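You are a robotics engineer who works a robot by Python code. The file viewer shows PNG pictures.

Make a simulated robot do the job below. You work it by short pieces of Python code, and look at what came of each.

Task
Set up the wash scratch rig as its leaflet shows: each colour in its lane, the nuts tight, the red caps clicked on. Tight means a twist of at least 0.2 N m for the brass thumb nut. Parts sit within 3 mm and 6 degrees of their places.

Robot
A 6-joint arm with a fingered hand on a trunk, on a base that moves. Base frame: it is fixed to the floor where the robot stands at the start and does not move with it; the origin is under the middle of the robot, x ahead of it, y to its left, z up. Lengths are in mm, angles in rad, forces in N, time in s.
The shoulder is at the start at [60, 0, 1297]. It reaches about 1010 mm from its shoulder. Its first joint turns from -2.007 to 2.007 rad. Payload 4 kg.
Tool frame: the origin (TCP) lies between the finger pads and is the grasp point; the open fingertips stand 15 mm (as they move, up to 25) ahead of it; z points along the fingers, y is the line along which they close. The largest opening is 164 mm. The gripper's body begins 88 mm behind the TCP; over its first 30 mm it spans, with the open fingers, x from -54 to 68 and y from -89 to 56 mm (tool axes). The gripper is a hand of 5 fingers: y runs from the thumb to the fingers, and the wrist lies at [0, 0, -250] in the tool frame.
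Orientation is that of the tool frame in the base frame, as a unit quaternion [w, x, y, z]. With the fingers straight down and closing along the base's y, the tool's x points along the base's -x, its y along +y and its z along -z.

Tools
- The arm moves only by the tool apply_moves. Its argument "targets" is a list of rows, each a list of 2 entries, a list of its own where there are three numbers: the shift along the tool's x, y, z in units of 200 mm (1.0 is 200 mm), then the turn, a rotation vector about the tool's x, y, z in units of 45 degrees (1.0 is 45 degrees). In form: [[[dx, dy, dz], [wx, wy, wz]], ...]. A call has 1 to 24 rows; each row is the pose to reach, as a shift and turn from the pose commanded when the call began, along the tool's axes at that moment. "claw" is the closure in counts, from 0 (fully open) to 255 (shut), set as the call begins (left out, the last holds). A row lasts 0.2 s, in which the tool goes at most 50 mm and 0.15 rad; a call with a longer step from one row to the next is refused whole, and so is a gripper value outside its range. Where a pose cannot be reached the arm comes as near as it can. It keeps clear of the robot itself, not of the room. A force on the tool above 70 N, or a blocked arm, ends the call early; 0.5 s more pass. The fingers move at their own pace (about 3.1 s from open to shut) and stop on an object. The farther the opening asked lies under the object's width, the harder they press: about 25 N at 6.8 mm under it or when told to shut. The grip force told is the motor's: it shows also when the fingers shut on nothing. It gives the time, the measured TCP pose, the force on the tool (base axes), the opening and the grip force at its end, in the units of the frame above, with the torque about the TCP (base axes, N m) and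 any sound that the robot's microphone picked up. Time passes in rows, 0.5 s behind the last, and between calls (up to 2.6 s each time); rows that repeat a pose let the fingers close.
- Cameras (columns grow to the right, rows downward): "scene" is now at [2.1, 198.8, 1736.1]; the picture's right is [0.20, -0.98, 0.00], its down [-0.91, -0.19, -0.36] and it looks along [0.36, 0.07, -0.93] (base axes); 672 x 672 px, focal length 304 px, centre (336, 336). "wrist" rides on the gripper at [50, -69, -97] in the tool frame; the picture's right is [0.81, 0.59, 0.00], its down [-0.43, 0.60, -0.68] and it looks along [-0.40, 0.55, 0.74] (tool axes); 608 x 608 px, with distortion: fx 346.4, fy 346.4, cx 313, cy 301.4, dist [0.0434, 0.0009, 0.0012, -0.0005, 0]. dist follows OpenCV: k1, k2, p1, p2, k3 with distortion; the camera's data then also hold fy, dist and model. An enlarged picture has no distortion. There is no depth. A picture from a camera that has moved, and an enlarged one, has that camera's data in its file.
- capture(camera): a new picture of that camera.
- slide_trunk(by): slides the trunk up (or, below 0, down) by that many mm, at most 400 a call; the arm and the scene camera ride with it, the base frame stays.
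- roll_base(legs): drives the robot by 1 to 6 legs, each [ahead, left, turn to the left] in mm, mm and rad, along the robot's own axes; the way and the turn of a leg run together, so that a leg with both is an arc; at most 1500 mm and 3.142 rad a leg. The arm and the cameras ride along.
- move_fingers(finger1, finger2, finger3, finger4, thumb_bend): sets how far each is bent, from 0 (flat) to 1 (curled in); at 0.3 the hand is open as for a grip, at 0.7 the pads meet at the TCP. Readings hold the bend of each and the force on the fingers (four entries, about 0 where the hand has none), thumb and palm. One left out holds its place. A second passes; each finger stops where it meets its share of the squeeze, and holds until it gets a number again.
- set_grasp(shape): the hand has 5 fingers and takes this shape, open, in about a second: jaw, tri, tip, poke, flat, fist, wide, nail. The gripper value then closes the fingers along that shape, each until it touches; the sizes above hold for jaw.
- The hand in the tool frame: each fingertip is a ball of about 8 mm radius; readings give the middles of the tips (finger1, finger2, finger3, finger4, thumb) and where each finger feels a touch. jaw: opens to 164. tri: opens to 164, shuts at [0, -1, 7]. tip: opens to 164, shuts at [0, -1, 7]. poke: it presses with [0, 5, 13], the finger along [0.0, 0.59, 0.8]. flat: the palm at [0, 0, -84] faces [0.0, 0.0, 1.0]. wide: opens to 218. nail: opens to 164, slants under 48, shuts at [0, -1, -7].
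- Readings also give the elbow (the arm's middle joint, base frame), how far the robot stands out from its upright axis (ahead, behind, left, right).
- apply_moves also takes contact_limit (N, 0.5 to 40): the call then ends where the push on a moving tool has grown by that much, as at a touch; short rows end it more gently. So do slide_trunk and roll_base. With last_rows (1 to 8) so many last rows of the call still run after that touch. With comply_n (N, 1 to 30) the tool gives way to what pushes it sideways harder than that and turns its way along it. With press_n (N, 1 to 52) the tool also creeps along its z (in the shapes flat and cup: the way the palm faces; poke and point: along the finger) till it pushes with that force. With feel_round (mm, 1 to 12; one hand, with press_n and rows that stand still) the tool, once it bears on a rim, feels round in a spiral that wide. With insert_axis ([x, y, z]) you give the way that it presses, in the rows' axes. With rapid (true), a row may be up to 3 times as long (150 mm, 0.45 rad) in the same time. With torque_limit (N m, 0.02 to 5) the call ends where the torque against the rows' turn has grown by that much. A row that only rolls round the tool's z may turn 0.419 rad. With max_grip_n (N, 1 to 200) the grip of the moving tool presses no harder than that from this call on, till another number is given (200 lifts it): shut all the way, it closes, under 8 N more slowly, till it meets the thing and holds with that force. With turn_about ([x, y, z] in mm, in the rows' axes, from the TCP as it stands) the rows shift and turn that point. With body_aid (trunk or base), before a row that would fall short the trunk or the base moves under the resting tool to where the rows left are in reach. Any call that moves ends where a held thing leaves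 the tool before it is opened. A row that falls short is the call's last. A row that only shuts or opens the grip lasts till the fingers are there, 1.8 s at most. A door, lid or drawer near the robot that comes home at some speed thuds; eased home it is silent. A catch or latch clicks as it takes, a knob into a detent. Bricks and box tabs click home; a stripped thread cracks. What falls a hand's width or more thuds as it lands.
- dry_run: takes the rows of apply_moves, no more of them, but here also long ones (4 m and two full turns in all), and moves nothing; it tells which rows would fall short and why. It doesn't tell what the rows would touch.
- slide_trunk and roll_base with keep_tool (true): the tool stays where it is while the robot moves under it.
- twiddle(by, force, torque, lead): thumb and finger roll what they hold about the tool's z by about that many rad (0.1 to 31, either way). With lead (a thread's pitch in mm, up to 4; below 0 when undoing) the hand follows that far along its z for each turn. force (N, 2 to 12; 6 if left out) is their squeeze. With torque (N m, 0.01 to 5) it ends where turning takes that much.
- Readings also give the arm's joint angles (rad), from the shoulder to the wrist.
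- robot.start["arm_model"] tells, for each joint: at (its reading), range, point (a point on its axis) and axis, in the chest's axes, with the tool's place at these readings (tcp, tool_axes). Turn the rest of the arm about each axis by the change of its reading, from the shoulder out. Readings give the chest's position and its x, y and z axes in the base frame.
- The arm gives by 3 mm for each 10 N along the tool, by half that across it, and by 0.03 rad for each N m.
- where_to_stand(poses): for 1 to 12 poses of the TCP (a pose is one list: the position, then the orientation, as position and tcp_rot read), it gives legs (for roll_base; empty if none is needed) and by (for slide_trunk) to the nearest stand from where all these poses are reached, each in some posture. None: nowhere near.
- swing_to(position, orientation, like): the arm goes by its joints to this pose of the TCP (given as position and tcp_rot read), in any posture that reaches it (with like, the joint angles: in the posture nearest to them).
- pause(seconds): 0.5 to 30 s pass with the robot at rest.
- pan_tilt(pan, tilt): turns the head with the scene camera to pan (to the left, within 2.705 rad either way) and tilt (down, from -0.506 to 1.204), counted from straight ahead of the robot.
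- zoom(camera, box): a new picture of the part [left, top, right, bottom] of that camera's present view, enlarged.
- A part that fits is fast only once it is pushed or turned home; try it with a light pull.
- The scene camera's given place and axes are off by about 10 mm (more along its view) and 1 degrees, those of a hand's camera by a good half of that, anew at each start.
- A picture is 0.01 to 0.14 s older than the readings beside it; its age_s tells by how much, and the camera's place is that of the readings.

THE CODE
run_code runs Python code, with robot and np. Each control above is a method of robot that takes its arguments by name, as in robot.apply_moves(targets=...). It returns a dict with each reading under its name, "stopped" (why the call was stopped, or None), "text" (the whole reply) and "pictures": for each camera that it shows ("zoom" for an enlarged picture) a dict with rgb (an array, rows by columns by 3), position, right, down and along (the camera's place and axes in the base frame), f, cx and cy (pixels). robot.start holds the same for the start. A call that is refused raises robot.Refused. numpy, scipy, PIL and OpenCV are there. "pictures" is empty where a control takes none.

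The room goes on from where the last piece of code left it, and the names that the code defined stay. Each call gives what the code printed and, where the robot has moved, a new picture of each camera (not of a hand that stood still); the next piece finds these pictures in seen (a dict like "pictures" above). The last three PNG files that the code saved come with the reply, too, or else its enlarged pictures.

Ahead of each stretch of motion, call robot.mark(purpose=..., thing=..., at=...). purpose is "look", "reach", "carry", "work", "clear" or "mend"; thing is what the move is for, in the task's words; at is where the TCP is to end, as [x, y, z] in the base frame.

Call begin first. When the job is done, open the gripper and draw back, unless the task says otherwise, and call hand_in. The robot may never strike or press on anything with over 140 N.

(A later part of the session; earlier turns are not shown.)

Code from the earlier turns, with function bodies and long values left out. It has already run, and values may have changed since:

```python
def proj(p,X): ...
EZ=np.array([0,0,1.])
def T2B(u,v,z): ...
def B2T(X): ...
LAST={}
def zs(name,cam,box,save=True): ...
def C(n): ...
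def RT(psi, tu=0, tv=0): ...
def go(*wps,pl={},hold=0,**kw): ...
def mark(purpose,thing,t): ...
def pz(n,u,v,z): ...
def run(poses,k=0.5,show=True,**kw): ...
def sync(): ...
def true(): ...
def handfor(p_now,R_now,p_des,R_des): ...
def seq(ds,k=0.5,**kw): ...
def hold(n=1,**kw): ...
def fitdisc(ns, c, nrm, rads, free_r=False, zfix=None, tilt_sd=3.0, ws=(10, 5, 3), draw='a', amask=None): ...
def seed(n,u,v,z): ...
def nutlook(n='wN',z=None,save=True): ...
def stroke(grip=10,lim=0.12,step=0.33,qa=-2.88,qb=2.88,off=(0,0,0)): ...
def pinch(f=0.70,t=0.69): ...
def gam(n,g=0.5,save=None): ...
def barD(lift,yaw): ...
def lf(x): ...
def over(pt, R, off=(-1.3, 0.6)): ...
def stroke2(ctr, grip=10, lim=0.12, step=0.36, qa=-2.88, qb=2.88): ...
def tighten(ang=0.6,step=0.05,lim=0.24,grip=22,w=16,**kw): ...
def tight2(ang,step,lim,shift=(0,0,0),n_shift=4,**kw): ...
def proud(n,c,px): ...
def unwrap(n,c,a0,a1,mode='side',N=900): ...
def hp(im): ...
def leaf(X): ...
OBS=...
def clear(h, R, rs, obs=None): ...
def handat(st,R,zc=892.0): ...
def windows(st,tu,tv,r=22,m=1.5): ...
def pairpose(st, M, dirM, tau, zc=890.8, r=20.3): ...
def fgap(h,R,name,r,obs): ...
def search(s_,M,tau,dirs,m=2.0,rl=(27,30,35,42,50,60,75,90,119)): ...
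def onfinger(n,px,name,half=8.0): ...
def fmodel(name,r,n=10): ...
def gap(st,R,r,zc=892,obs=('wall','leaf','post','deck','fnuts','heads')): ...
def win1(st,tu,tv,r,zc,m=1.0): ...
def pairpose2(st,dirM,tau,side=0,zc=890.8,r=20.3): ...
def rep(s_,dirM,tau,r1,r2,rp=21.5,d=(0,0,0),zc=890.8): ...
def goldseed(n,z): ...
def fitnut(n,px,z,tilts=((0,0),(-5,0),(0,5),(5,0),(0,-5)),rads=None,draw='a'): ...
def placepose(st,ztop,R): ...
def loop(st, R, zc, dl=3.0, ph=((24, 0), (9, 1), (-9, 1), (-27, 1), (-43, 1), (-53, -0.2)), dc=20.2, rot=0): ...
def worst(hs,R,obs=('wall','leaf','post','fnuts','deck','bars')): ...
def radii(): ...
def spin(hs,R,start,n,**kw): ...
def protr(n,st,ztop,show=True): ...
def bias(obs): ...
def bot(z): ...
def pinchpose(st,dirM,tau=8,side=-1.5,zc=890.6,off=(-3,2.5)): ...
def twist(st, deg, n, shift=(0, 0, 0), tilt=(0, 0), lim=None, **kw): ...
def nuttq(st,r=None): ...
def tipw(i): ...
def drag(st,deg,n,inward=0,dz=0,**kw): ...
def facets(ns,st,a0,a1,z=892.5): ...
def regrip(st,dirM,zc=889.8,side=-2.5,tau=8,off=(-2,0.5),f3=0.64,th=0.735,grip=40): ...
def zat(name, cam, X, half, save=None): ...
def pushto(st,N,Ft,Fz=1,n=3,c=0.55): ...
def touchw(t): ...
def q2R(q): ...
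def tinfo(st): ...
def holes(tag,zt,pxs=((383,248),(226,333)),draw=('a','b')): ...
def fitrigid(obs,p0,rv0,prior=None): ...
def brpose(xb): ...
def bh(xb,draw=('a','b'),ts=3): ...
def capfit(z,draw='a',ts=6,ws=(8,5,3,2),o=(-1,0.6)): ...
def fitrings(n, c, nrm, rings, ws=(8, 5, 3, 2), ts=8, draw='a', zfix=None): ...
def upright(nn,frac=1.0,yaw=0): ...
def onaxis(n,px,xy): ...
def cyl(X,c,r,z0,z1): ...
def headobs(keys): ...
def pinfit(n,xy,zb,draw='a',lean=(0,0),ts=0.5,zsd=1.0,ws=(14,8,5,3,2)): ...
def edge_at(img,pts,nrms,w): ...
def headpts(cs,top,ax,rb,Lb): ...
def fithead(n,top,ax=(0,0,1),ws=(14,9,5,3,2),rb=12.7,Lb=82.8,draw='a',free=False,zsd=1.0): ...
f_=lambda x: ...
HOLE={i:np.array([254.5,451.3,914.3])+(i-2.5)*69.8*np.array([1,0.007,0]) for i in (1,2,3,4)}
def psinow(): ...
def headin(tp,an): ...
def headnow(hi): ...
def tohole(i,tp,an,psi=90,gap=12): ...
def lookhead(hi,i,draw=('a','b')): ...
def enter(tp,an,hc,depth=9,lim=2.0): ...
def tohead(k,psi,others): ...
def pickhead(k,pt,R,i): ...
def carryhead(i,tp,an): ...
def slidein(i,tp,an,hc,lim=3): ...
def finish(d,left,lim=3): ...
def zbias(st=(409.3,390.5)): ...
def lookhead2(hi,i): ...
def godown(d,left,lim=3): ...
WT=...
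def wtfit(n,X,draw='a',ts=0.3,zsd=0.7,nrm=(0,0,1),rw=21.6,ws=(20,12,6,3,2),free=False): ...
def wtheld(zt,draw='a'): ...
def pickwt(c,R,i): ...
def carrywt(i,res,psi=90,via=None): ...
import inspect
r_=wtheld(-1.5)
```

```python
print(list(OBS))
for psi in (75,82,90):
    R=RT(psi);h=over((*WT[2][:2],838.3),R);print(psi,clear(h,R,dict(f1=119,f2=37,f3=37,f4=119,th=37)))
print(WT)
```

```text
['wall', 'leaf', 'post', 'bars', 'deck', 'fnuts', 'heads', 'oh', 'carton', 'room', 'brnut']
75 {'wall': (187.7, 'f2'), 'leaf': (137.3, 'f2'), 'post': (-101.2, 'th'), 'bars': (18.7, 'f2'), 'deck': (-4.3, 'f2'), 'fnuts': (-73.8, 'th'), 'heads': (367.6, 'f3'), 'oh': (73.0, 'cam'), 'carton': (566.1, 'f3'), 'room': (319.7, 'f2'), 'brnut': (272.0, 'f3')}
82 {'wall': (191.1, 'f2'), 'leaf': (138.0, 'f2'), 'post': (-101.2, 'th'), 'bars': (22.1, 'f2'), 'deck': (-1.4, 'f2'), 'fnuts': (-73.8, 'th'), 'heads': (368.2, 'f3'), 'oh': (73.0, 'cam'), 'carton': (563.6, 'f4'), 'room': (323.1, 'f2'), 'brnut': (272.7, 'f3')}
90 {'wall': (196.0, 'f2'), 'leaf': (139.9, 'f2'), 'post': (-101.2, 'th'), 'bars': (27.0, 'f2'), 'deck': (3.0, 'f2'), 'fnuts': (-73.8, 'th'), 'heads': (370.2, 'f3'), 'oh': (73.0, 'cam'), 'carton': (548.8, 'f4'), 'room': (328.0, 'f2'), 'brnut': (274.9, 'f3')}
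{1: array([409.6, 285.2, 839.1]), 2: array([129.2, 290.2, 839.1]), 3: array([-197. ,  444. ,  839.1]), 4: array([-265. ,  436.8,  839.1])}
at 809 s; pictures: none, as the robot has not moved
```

```python
mark('clear','brass weight',(361,452,995))
sync();hold(1,w=54)
R=RT(90);h=over((*WT[2][:2],868),R);h[1]-=1.5
mark('reach','brass weight',h)
p=true()
go((p[0],p[1],1005),(200,305,985),(h[0],h[1]-2,915),(*h,R),pl=dict(vmax=40,vend=5,blend=30,acc=10))
c,nn=wtfit('w_0',WT[2],zsd=0.05,free=True)
zs('s_0','scene',[305,245,365,305],True)
```

```text
t=810.6 [361.4 452.9 949.9] psi 89.97 tilt [0.1, -0.14] F [-0.   0.2  0.1] Tq [-0.02, -0.02, -0.02] w 55.0 g 0.1 ff [0.0, 0.1, 0.1, 0.0, 0.0, 0.0]
   err [ 0.6  0.3 -0.3] [0.07, -0.06, -0.0]
t=814.2 [127.7 288.9 867.9] psi 90.04 tilt [0.02, -0.11] F [-0.5 -0.4  0.3] Tq [0.0, 0.0, 0.02] w 55.0 g 0.1 ff [0.0, 0.0, 0.0, 0.1, 0.0, 0.1]
   err [-0.2  0.8 -0.1] [-0.11, -0.01, 0.04]
  disc [128.3 289.8 839.1] lean [0.0, -0.0] r [22.03, 4.78] inl 0.98
at 814 s; pictures: scene, wrist, a.png, s_0.png
```

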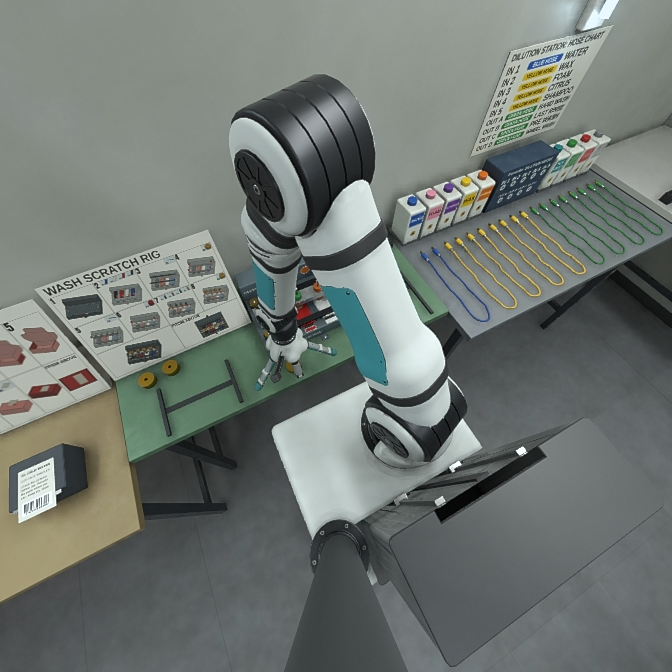

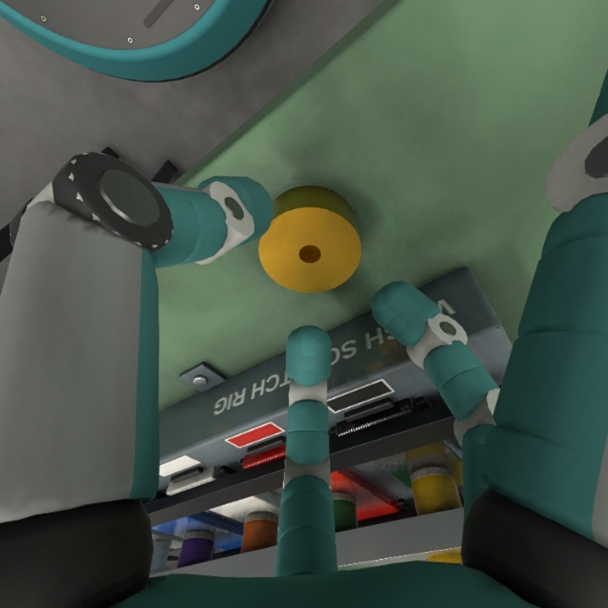

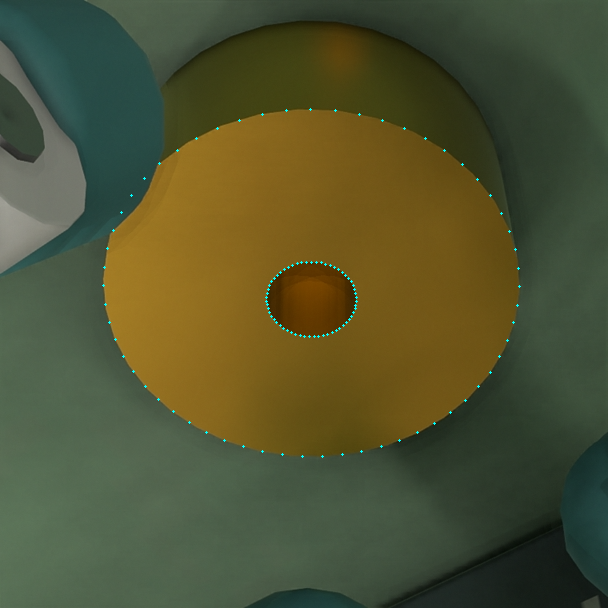

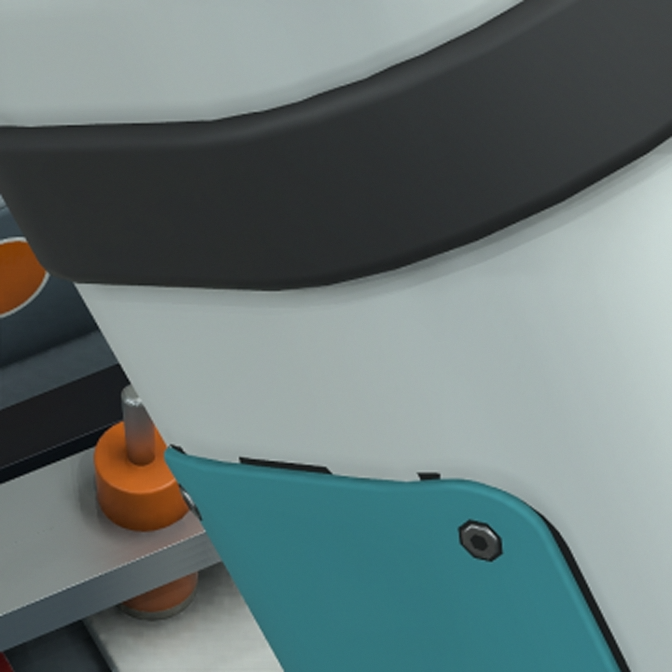

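```python
zs('w_3','wrist',[150,400,330,580],True);zs('w_4','wrist',[300,400,480,580],True)
print(clear(over((*c[:2],838.3),R),R,dict(f1=119,f2=35.5,f3=35.5,f4=119,th=35.5),['deck']))
```

```text
{'deck': (4.2, 'f2')}
at 814 s; pictures: w_3.png, w_4.png
```

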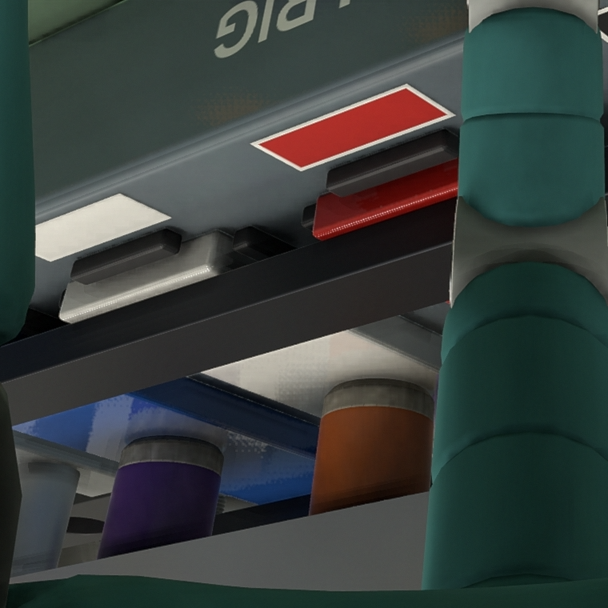

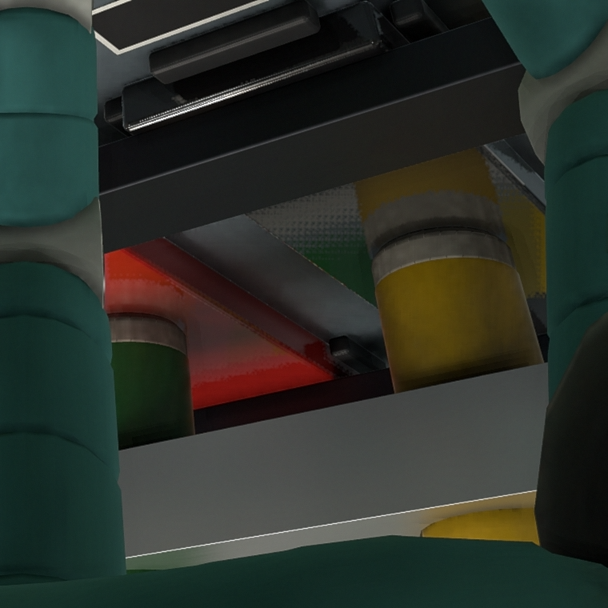

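```python
mark('reach','brass weight',over((*c[:2],838.3),R))
res=pickwt(c,R,3);print(res)
```

```text
t=815.9 [127.3 289.  838.8] psi 89.96 tilt [0.09, -0.1] F [ 1.2  0.2 -1. ] Tq [-0.01, 0.02, 0.02] w 55.0 g 0.1 ff [0.1, 0.0, 0.1, 0.1, 0.0, 0.0]
   err [ 0.3 -0.3  0.5] [-0.1, -0.09, -0.04]
t=817.4 [127.4 289.  838.8] psi 89.94 tilt [0.1, -0.11] F [-0.2  0.4 -0.5] Tq [0.02, -0.02, -0.02] w 42.6 g 13.5 ff [0.0, 5.1, 7.6, 0.0, 10.4, 0.1]
   | touch: [-, [12.2, 16.7, 4.3], [-12.4, 19.3, 6.1], -, [-0.9, -22.1, 6.4]]
   err [ 0.1  0.  -0. ] [-0.02, -0.01, -0.02]
t=818.5 [125.6 288.5 850.8] psi 89.99 tilt [0.11, -0.12] F [ 0.3 -0.1 -3.2] Tq [0.01, -0.01, 0.03] w 42.8 g 13.9 ff [0.1, 5.1, 7.8, 0.1, 9.8, 0.0]
   | touch: [-, [11.4, 16.1, 4.4], [-14.1, 18.5, 6.1], -, [-0.1, -21.0, 4.9]]
   err [-1.8 -0.5  1. ] [-0.0, -0.01, 0.05]
[[99.1, -31.8, 1.3], [14.6, 19.9, 3.2], [-17.2, 23.6, 6.5], [-89.7, -29.4, 4.4], [-0.1, -26.0, 5.2]]
  disc [129.3 288.8 850.4] lean [3.0, -0.7] r [22.05, 4.78] inl 0.98
   in tool [-3.7  0.3  0.4]
(array([129.3, 288.8, 850.4]), array([ 0.1, -0. ,  1. ]), array([-3.7,  0.3,  0.4]))
at 818 s; pictures: scene, wrist, a.png
```

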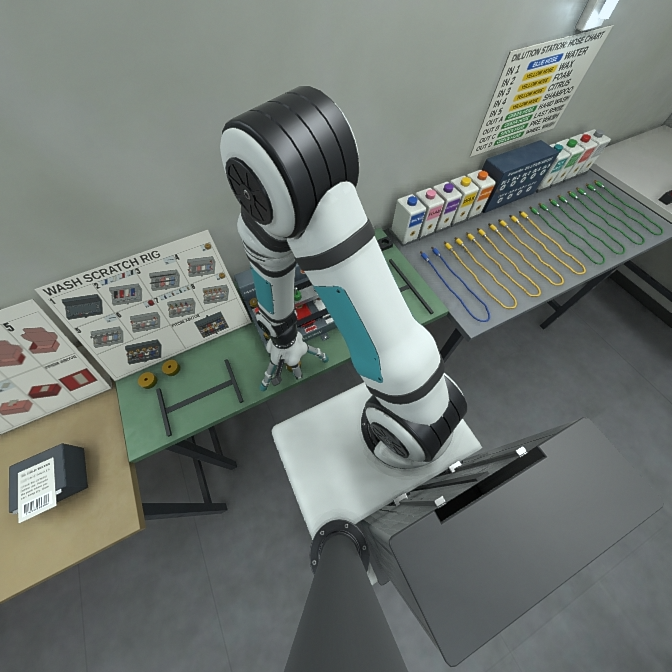

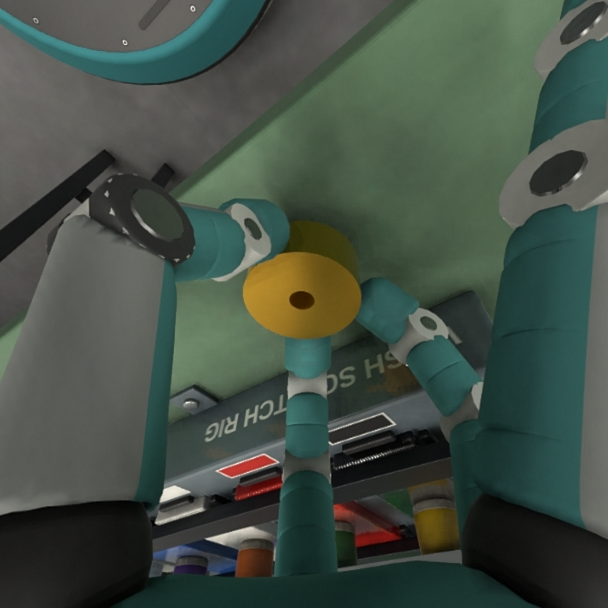

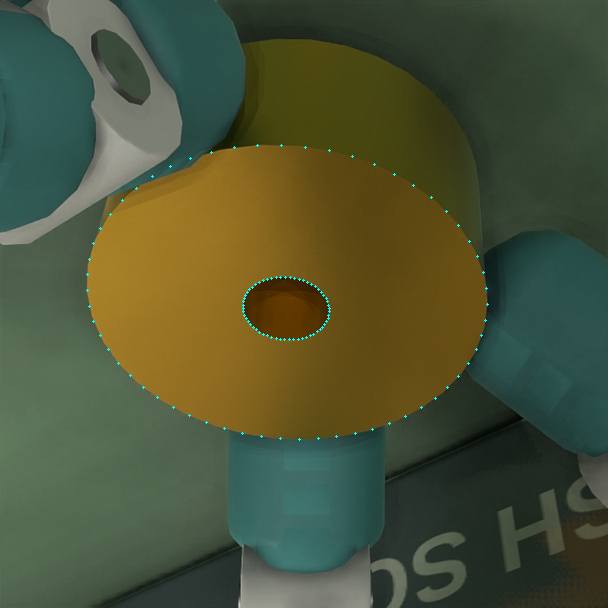

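```python
res,hc=carrywt(3,res,82,via=[(150,310,990)])
print(res,hc,true())
```

```text
t=821.9 [287.3 453.6 984.2] psi 81.85 tilt [2.87, -1.26] F [-0.  -0.3 -2.3] Tq [-0.03, 0.0, 0.0] w 42.5 g 14.5 ff [0.1, 4.7, 8.3, 0.2, 9.5, 0.1]
   | touch: [-, [9.3, 18.0, 4.5], [-13.7, 18.4, 6.0], -, [-1.4, -20.7, 4.8]]
   err [ 1.5  1.  -0.5] [0.02, 0.07, -0.12]
[[99.1, -31.8, 1.3], [14.3, 21.1, 4.8], [-17.7, 22.8, 5.6], [-89.4, -28.8, 4.8], [0.3, -27.5, 4.6]]
  disc [291.  453.4 983.8] lean [-2.1, 0.2] r [22.05, 4.78] inl 0.99
   in tool [-3.6  0.3  0.6]
  rings [289.1 452.9 929.6] lean [-0.0, 0.0] depths [-0.0] inl 0.74
(array([291. , 453.4, 983.8]), array([-0.,  0.,  1.]), array([-3.6,  0.3,  0.6])) [289.1 452.9 929.6] [287.3 453.6 984.2]
at 822 s; pictures: scene, wrist, a.png, b.png
```

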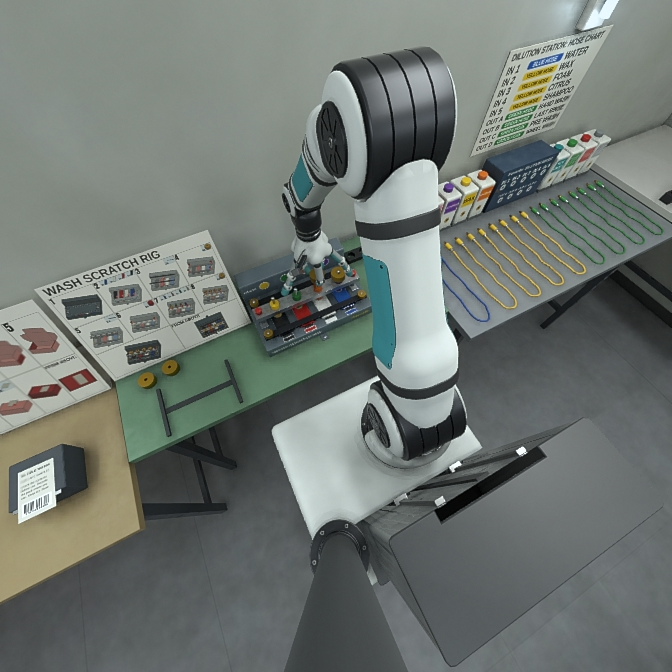

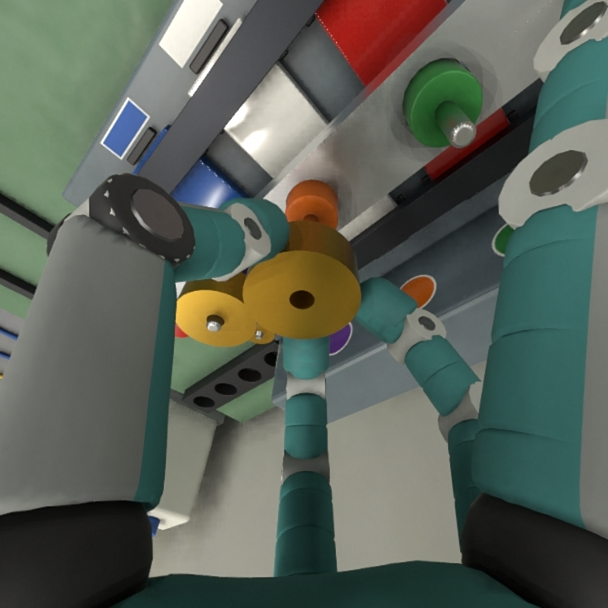

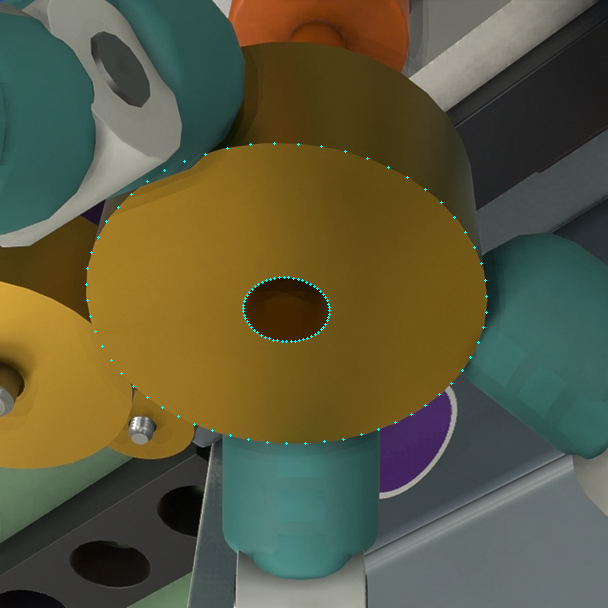

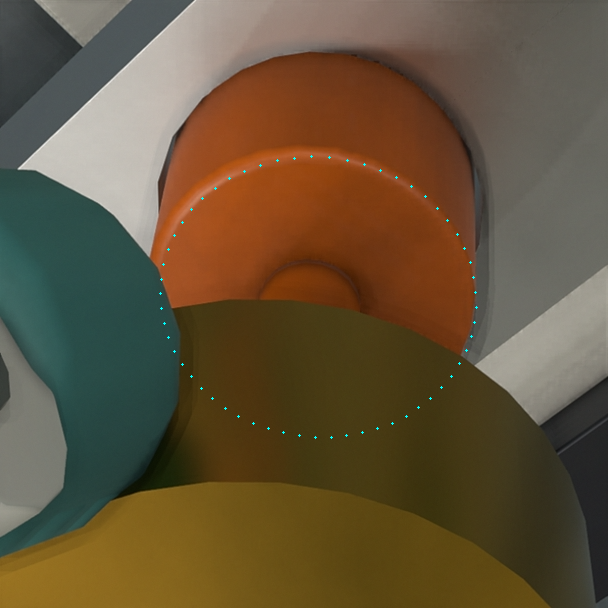

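```python
for z in (929.6,932.5):
    fitrings('w_1',(289.7,452.4-(z-929.6)*0.7,z),(0,0,1),[(3.95,0,0.01,True)],ws=(10,6,3,2),ts=0.05,zfix=(z,0.002),draw='b')
zat('w_2','wrist',(362,453,950),60,False)
fitdisc('w_2',T2B(362,453,950),EZ,[22.05,4.78],tilt_sd=2,ws=(16,10,5,3,2),draw='a')
zat('w_3','wrist',(220.4,453,940),60,True)
```

```text
rings [289.5 452.5 929.6] lean [0.0, 0.0] depths [-0.0] inl 0.94
  rings [288.6 451.4 932.5] lean [-0.0, -0.0] depths [0.0] inl 0.71
  disc [360.4 453.9 951.6] lean [-0.1, -0.0] r [22.05, 4.78] inl 0.86
at 822 s; pictures: b.png, a.png, w_3.png
```

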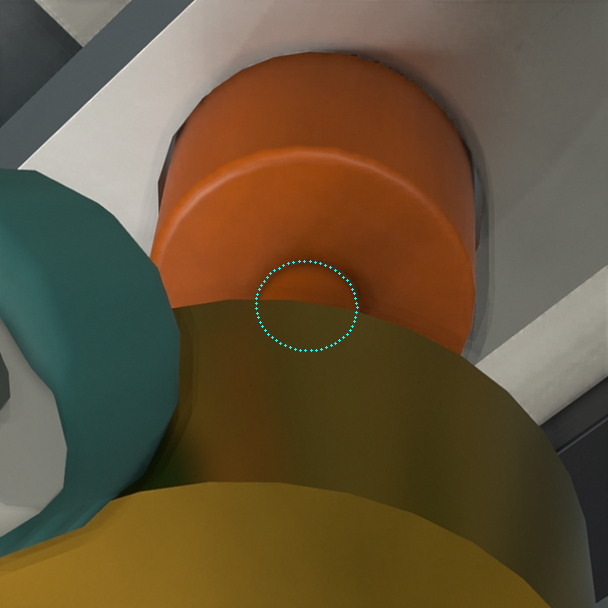

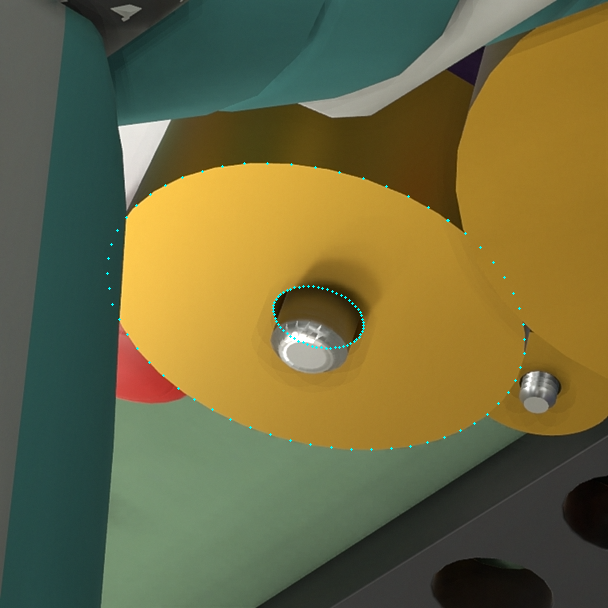

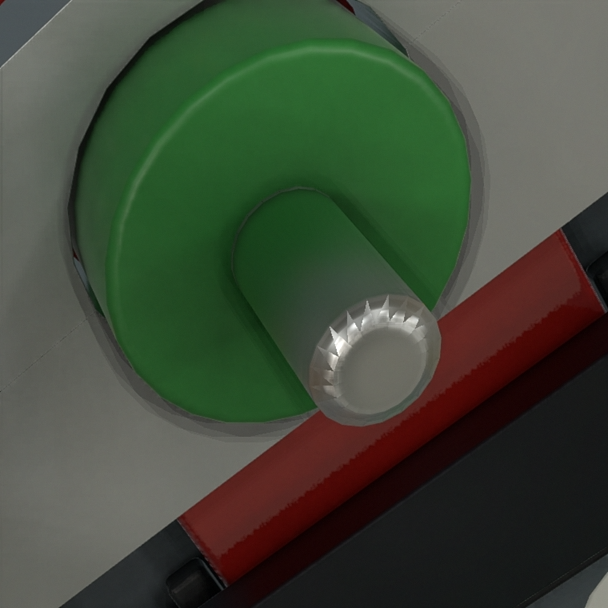

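```python
print(HOLE)
n='w_3';cs=C(n)
def ray(n,px,py): 
    a=pz(n,px,py,930);b=pz(n,px,py,950);return np.array(a),np.array(b)
print(pz(n,383,370,956.2),pz(n,383,370,958))
a=fitrings('w_3',(220.4,453,931),(0,0,1),[(3.95,0,0.01,True)],ws=(25,14,9,5,3,2),ts=0.05,zfix=(931,0.002),draw='b')
cc,nn=fitdisc('w_3',T2B(*a[0]),EZ,[12.3],zfix=(931,0.002),tilt_sd=0.05,ws=(10,5,3,2),draw='a',free_r=True)
for z in (929,931,933):
    print(z,pz(n,290,243,z))
print(zbias((409.3,390.5)))
```

```text
{1: array([149.8, 450.6, 914.3]), 2: array([219.6, 451.1, 914.3]), 3: array([289.4, 451.5, 914.3]), 4: array([359.2, 452. , 914.3])}
Traceback (most recent call last):
  File "code2", line 23, in onz
    o,d=ray(p,u,v);return o+d*(z-o[2])/d[2]
        ~~~^^^^^^^
  File "code358", line 4, in ray
    a=pz(n,px,py,930);b=pz(n,px,py,950);return np.array(a),np.array(b)
  File "code71", line 2, in pz
    def pz(n,u,v,z): return B2T(onz(C(n),u,v,z))
                                    ~^^^
  File "code14", line 20, in C
    return corr(Z[n],camof(n),CAL[camof(n)]+ST.get(stkey(n),np.zeros(6)))
                ~^^^
TypeError: unhashable type: 'dict'
at 822 s; pictures: none, as the robot has not moved
```

```python
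import linecache
src=''.join(linecache.getlines('code2'));i=src.index('def ray(');j=src.index('def proj(');exec(src[i:j])
print(pz('w_3',383,370,956.2),pz('w_3',383,370,958))
for z in (929,931,933):
    print(z,pz('w_3',290,243,z))
a_=fitrings('w_3',pz('w_3',290,243,931),(0,0,1),[(3.95,0,0.01,True)],ws=(9,5,3,2),ts=0.05,zfix=(931,0.002),draw='b')
cc,nn=fitdisc('w_3',T2B(*a_[0]),EZ,[12.6],zfix=(931,0.002),tilt_sd=0.05,ws=(10,5,3,2),draw='a',free_r=True)
```

```text
[219.3 452.9 956.2] [219.4 452.  958. ]
929 [219.2 452.9 929. ]
931 [219.2 452.1 931. ]
933 [219.3 451.3 933. ]
  rings [219.5 452.4 931. ] lean [-0.0, 0.0] depths [-0.0] inl 0.85
  disc [219.6 452.2 931. ] lean [0.0, -0.0] r [12.69] inl 0.78
at 822 s; pictures: b.png, a.png
```

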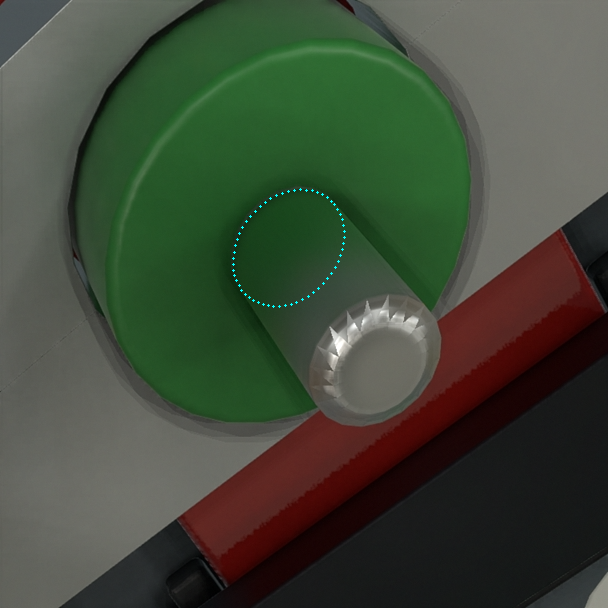

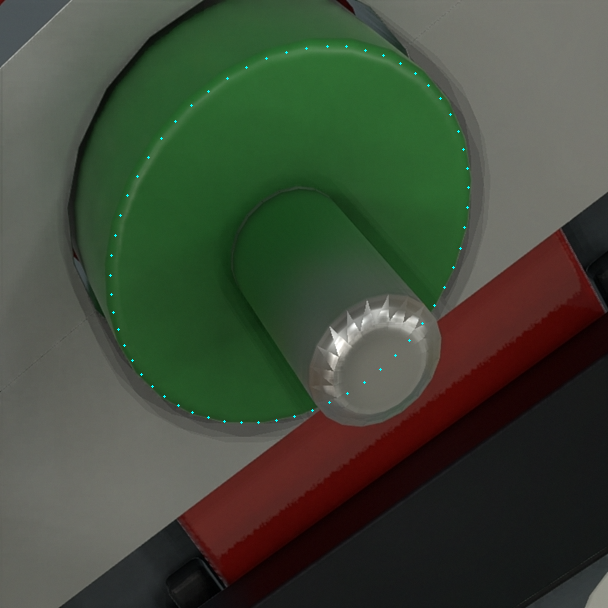

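```python
for z in (954,956,958,960): print(z,pz('w_2',308,357,z))
zat('w_0','wrist',(291,453.4,978),90,False)
print(fitrings('w_0',(291,453.4,983.8),(-0.035,0,1),[(22.05,0,0.01,False),(4.78,0,0.01,False),(22.05,19,3,True)],ws=(8,5,3,2),ts=3,draw='a'))
zs('s_0','scene',[305,245,365,305],True)
```

```text
954 [363.8 455.8 954. ]
956 [361.6 454.8 956. ]
958 [359.3 453.8 958. ]
960 [357.1 452.8 960. ]
  rings [291.  453.4 983.8] lean [-2.1, 0.2] depths [0.0, -0.0, 20.0] inl 0.99
(array([291. , 453.4, 983.8]), array([-0.,  0.,  1.]), array([ 0., -0., 20.]))
at 822 s; pictures: a.png, s_0.png
```

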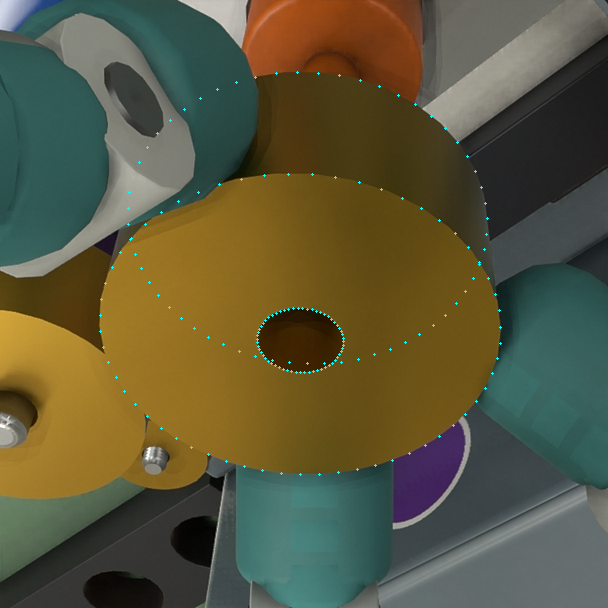

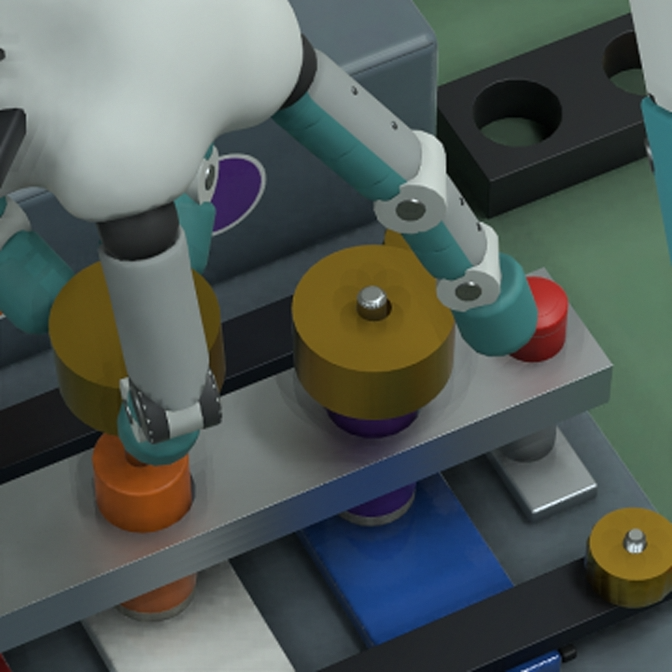

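```python
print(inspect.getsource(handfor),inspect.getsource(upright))
q=proj(C('w_1'),T2B(289.5,452.5,929.6))[0];tg=pz('w_1',q[0],q[1],931.3);print(tg)
c,nn,t=res;sync();D=upright(nn,0.9,0);h,R=handfor(c-20*nn,np.eye(3),(tg[0],tg[1],960.5),D);print(h-true())
mark('carry','brass weight',(h[0],h[1],951.5))
ps=[(T2B(h[0],h[1],h[2]+dz),R) for dz in (1.5,0,-2,-4,-7,-10)]
run(ps,k=0,contact_limit=3);print(true(),LAST['stopped'])
```

```text
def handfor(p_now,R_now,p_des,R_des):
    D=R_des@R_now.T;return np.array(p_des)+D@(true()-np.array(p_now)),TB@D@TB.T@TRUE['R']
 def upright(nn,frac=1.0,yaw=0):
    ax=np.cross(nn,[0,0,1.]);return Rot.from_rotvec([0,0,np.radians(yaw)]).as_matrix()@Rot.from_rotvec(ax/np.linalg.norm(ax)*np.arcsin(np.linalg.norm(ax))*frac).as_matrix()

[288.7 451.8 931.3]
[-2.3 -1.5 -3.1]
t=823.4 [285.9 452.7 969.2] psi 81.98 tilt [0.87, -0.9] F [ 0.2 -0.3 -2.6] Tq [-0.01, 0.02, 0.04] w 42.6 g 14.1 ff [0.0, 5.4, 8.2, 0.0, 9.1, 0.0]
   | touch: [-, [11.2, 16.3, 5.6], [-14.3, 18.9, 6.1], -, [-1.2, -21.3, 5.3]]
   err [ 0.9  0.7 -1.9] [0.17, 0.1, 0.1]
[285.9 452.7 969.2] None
at 823 s; pictures: scene, wrist
```

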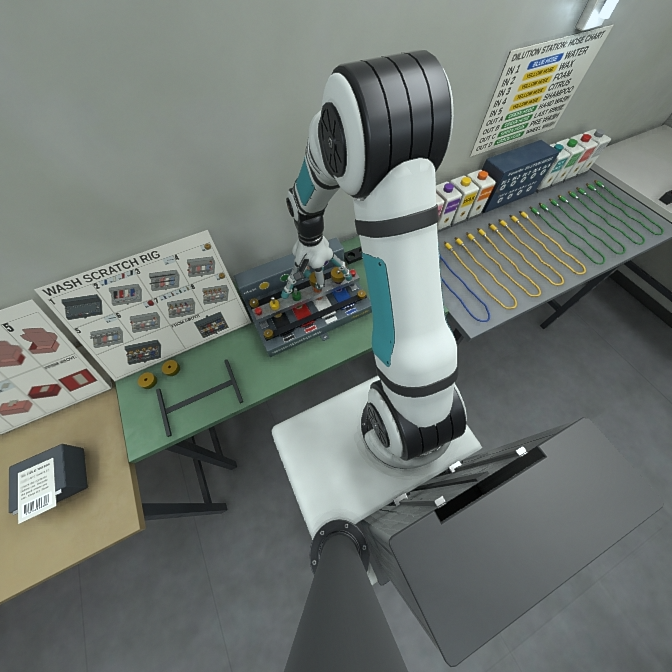

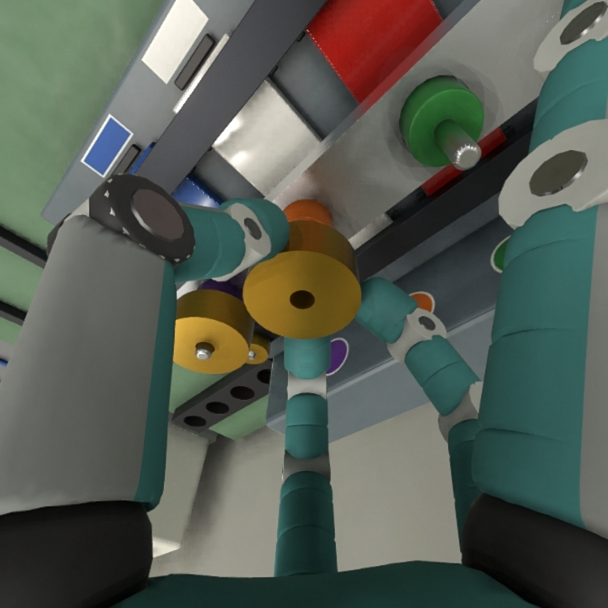

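```python
sync()
seq([(-0.2,-0.1,-5),(-0.3,-0.2,-10),(-0.3,-0.2,-13.5),(-0.3,-0.2,-16),(-0.3,-0.2,-17.5),(-0.3,-0.2,-19),(-0.3,-0.2,-20)],k=0,contact_limit=3)
print(true(),LAST['stopped'],LAST['ft_force'])
print(wtheld(0.6))
```

```text
t=825.7 [285.3 452.2 952.1] psi 82.02 tilt [0.89, -0.8] F [ 0.   0.3 -0.2] Tq [-0.02, -0.01, 0.04] w 42.9 g 14.3 ff [0.0, 5.5, 8.0, 0.0, 8.8, 0.0]
   | touch: [-, [11.1, 16.4, 5.3], [-14.0, 19.2, 5.2], -, [-0.6, -22.1, 5.2]]
   | stopped in row 7: the force on the tool changed by as much as was asked; the commanded pose now lies on the row's line, as far along as the tool got
[285.3 452.2 952.1] stopped in row 7: the force on the tool changed by as much as was asked; the commanded pose now lies on the row's line, as far along as the tool got [0.2, 0.2, -0.2]
  disc [288.6 451.7 951.8] lean [-0.2, -0.5] r [22.05, 4.78] inl 0.91
   in tool [-3.4 -0.1  0.3]
(array([288.6, 451.7, 951.8]), array([-0., -0.,  1.]), array([-3.4, -0.1,  0.3]))
at 826 s; pictures: scene, wrist, a.png
```

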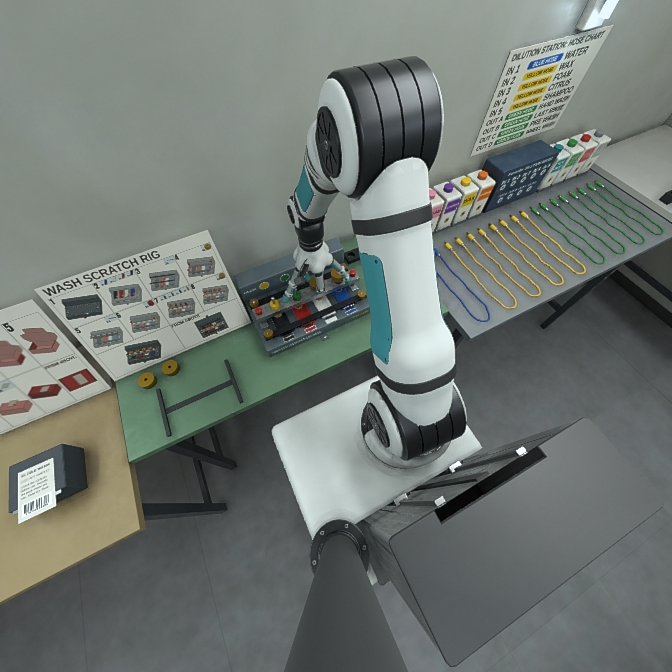

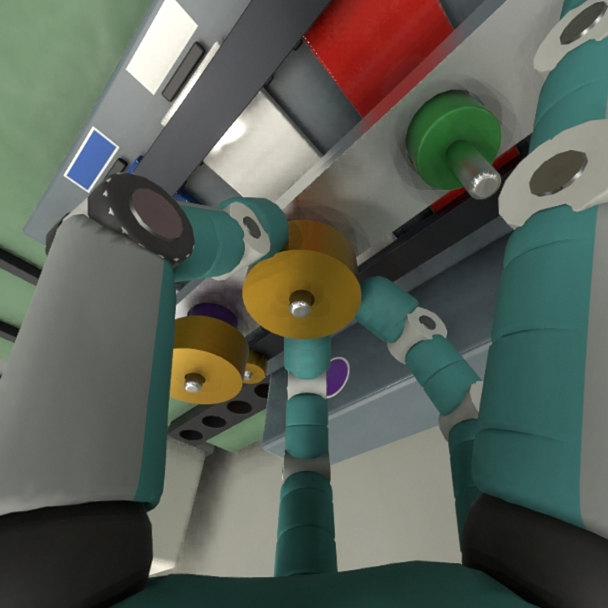

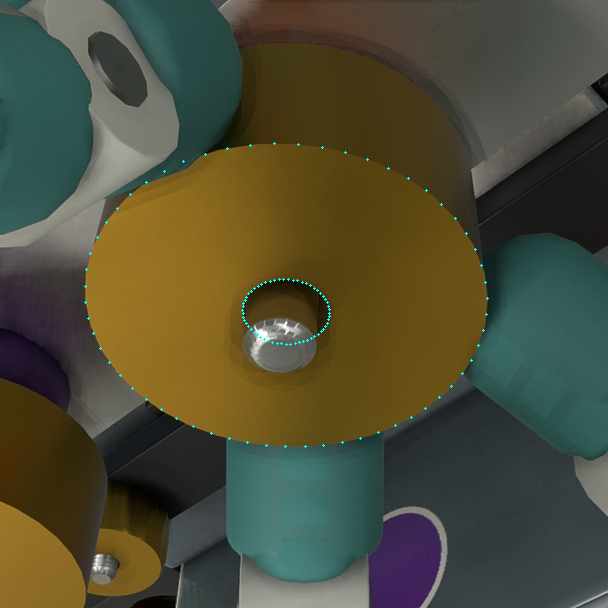

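```python
zs('s_0','scene',[125,335,245,455],True)
zs('s_1','scene',[130,345,190,405],False)
for k in (3,4):
    cc,nn=fitdisc('s_1',T2B(*WT[k]),EZ,[22.05],zfix=(839.6,0.05),tilt_sd=0.1,ws=(24,14,8,4),draw='ab'[k-3]);print(k,B2T(cc))
def cyl(c,r,zt):
    def f(X):
        a=np.hypot(X[:,0]-c[0],X[:,1]-c[1])-r;b=X[:,2]-zt
        return np.where((a>0)&(b>0),np.hypot(a,b),np.maximum(a,b))
    return f
OBS['wt4']=cyl(WT[4],22.05,840)
for psi in (60,70,80,90,100,110,120):
    R_=RT(psi);h_=over((*WT[3][:2],838.3),R_);print(psi,clear(h_,R_,dict(f1=119,f2=35.5,f3=35.5,f4=119,th=35.5),['leaf','wt4']),clear(h_,R_,dict(f1=95,f2=29,f3=29,f4=95,th=29),['leaf','wt4']))
```

```text
disc [-196.6  445.6  839.6] lean [-0.0, 0.0] r [22.05] inl 1.00
3 [-196.6  445.6  839.6]
  disc [-265.5  436.5  839.6] lean [-0.0, 0.0] r [22.05] inl 1.00
4 [-265.5  436.5  839.6]
60 {'leaf': (-5.7, 'f2'), 'wt4': (22.8, 'th')} {'leaf': (-0.5, 'f2'), 'wt4': (3.3, 'f1')}
70 {'leaf': (-4.0, 'f2'), 'wt4': (27.5, 'f1')} {'leaf': (1.0, 'f2'), 'wt4': (-4.2, 'f1')}
80 {'leaf': (-1.1, 'f2'), 'wt4': (26.5, 'f1')} {'leaf': (3.6, 'f2'), 'wt4': (-6.2, 'f1')}
90 {'leaf': (3.1, 'f2'), 'wt4': (27.4, 'f2')} {'leaf': (7.3, 'f2'), 'wt4': (-1.6, 'f1')}
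100 {'leaf': (-0.7, 'f3'), 'wt4': (19.9, 'f2')} {'leaf': (4.0, 'f3'), 'wt4': (7.4, 'f1')}
110 {'leaf': (-3.3, 'f3'), 'wt4': (11.8, 'f2')} {'leaf': (1.8, 'f3'), 'wt4': (12.6, 'f2')}
120 {'leaf': (-4.6, 'f3'), 'wt4': (3.8, 'f2')} {'leaf': (0.6, 'f3'), 'wt4': (5.7, 'f2')}
at 826 s; pictures: s_0.png, a.png, b.png
```

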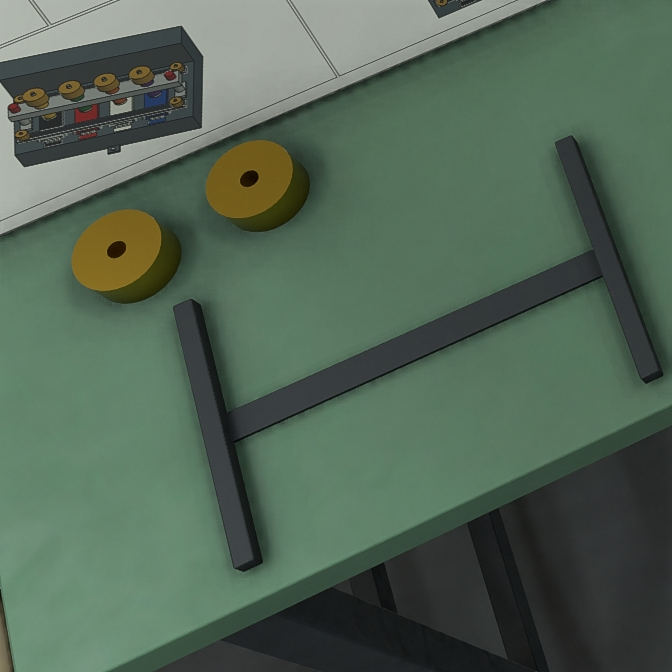

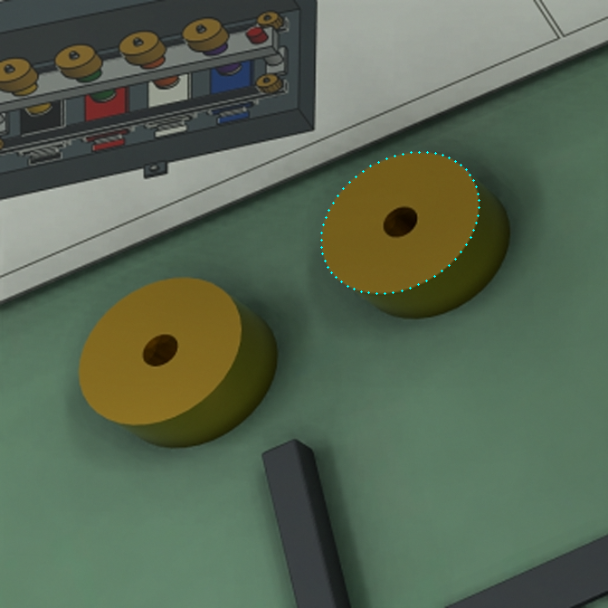

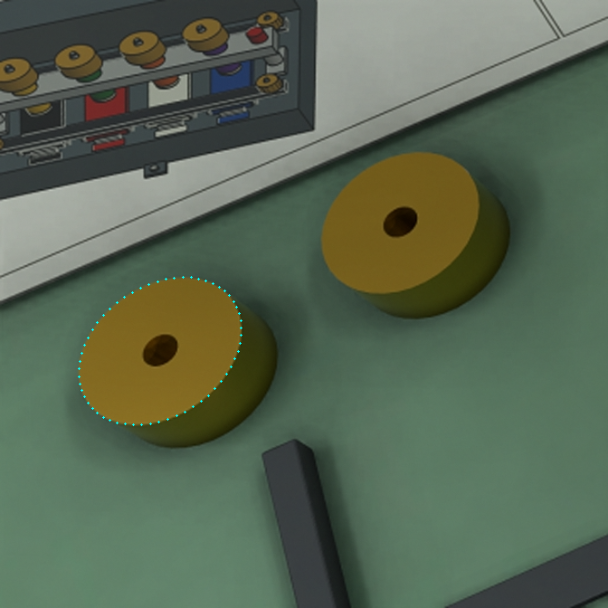

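```python
WT[3]=np.array([-196.6,445.6,839.1]);WT[4]=np.array([-265.5,436.5,839.1])
OBS['wt3']=cyl(WT[3],22.05,840)
R=RT(90);h=over((*WT[4][:2],868),R)
print(clear((h[0],h[1],838.3),R,dict(f1=119,f2=35.5,f3=35.5,f4=119,th=35.5),['leaf','wt3']),clear((h[0],h[1],838.3),R,dict(f1=95,f2=29,f3=29,f4=95,th=29),['leaf','wt3']))
mark('clear','brass weight',(285,452,1000))
sync();hold(1,w=54);p=true()
mark('reach','brass weight',h)
go((p[0],p[1],1008),(30,425,995),(h[0],h[1]-4,915),(*h,R),pl=dict(vmax=44,vend=5,blend=30,acc=10))
c,nn=wtfit('w_0',WT[4],zsd=0.05,free=True)
zs('s_0','scene',[250,250,370,370],True)
```

```text
{'leaf': (9.6, 'f2'), 'wt3': (20.0, 'f3')} {'leaf': (13.8, 'f2'), 'wt3': (9.8, 'f4')}
t=827.2 [285.  451.9 952.2] psi 82.03 tilt [0.9, -0.79] F [-0.2 -0.9  0.2] Tq [0.0, -0.02, 0.0] w 53.3 g 0.1 ff [0.0, 0.1, 0.1, 0.0, 0.0, 0.0]
   err [-0.3 -0.3  0.1] [0.0, -0.01, 0.01]
t=832.5 [-266.6  435.5  866.7] psi 90.11 tilt [-0.0, 0.22] F [ 0.8 -0.1  1.1] Tq [0.02, 0.03, -0.01] w 54.4 g 0.1 ff [0.0, 0.0, 0.0, 0.0, 0.0, 0.0]
   err [ 0.2 -0.4 -1.3] [0.22, 0.0, 0.11]
  disc [-267.   435.6  839.1] lean [-0.0, -0.0] r [21.79, 4.72] inl 0.99
at 833 s; pictures: scene, wrist, a.png, s_0.png
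```

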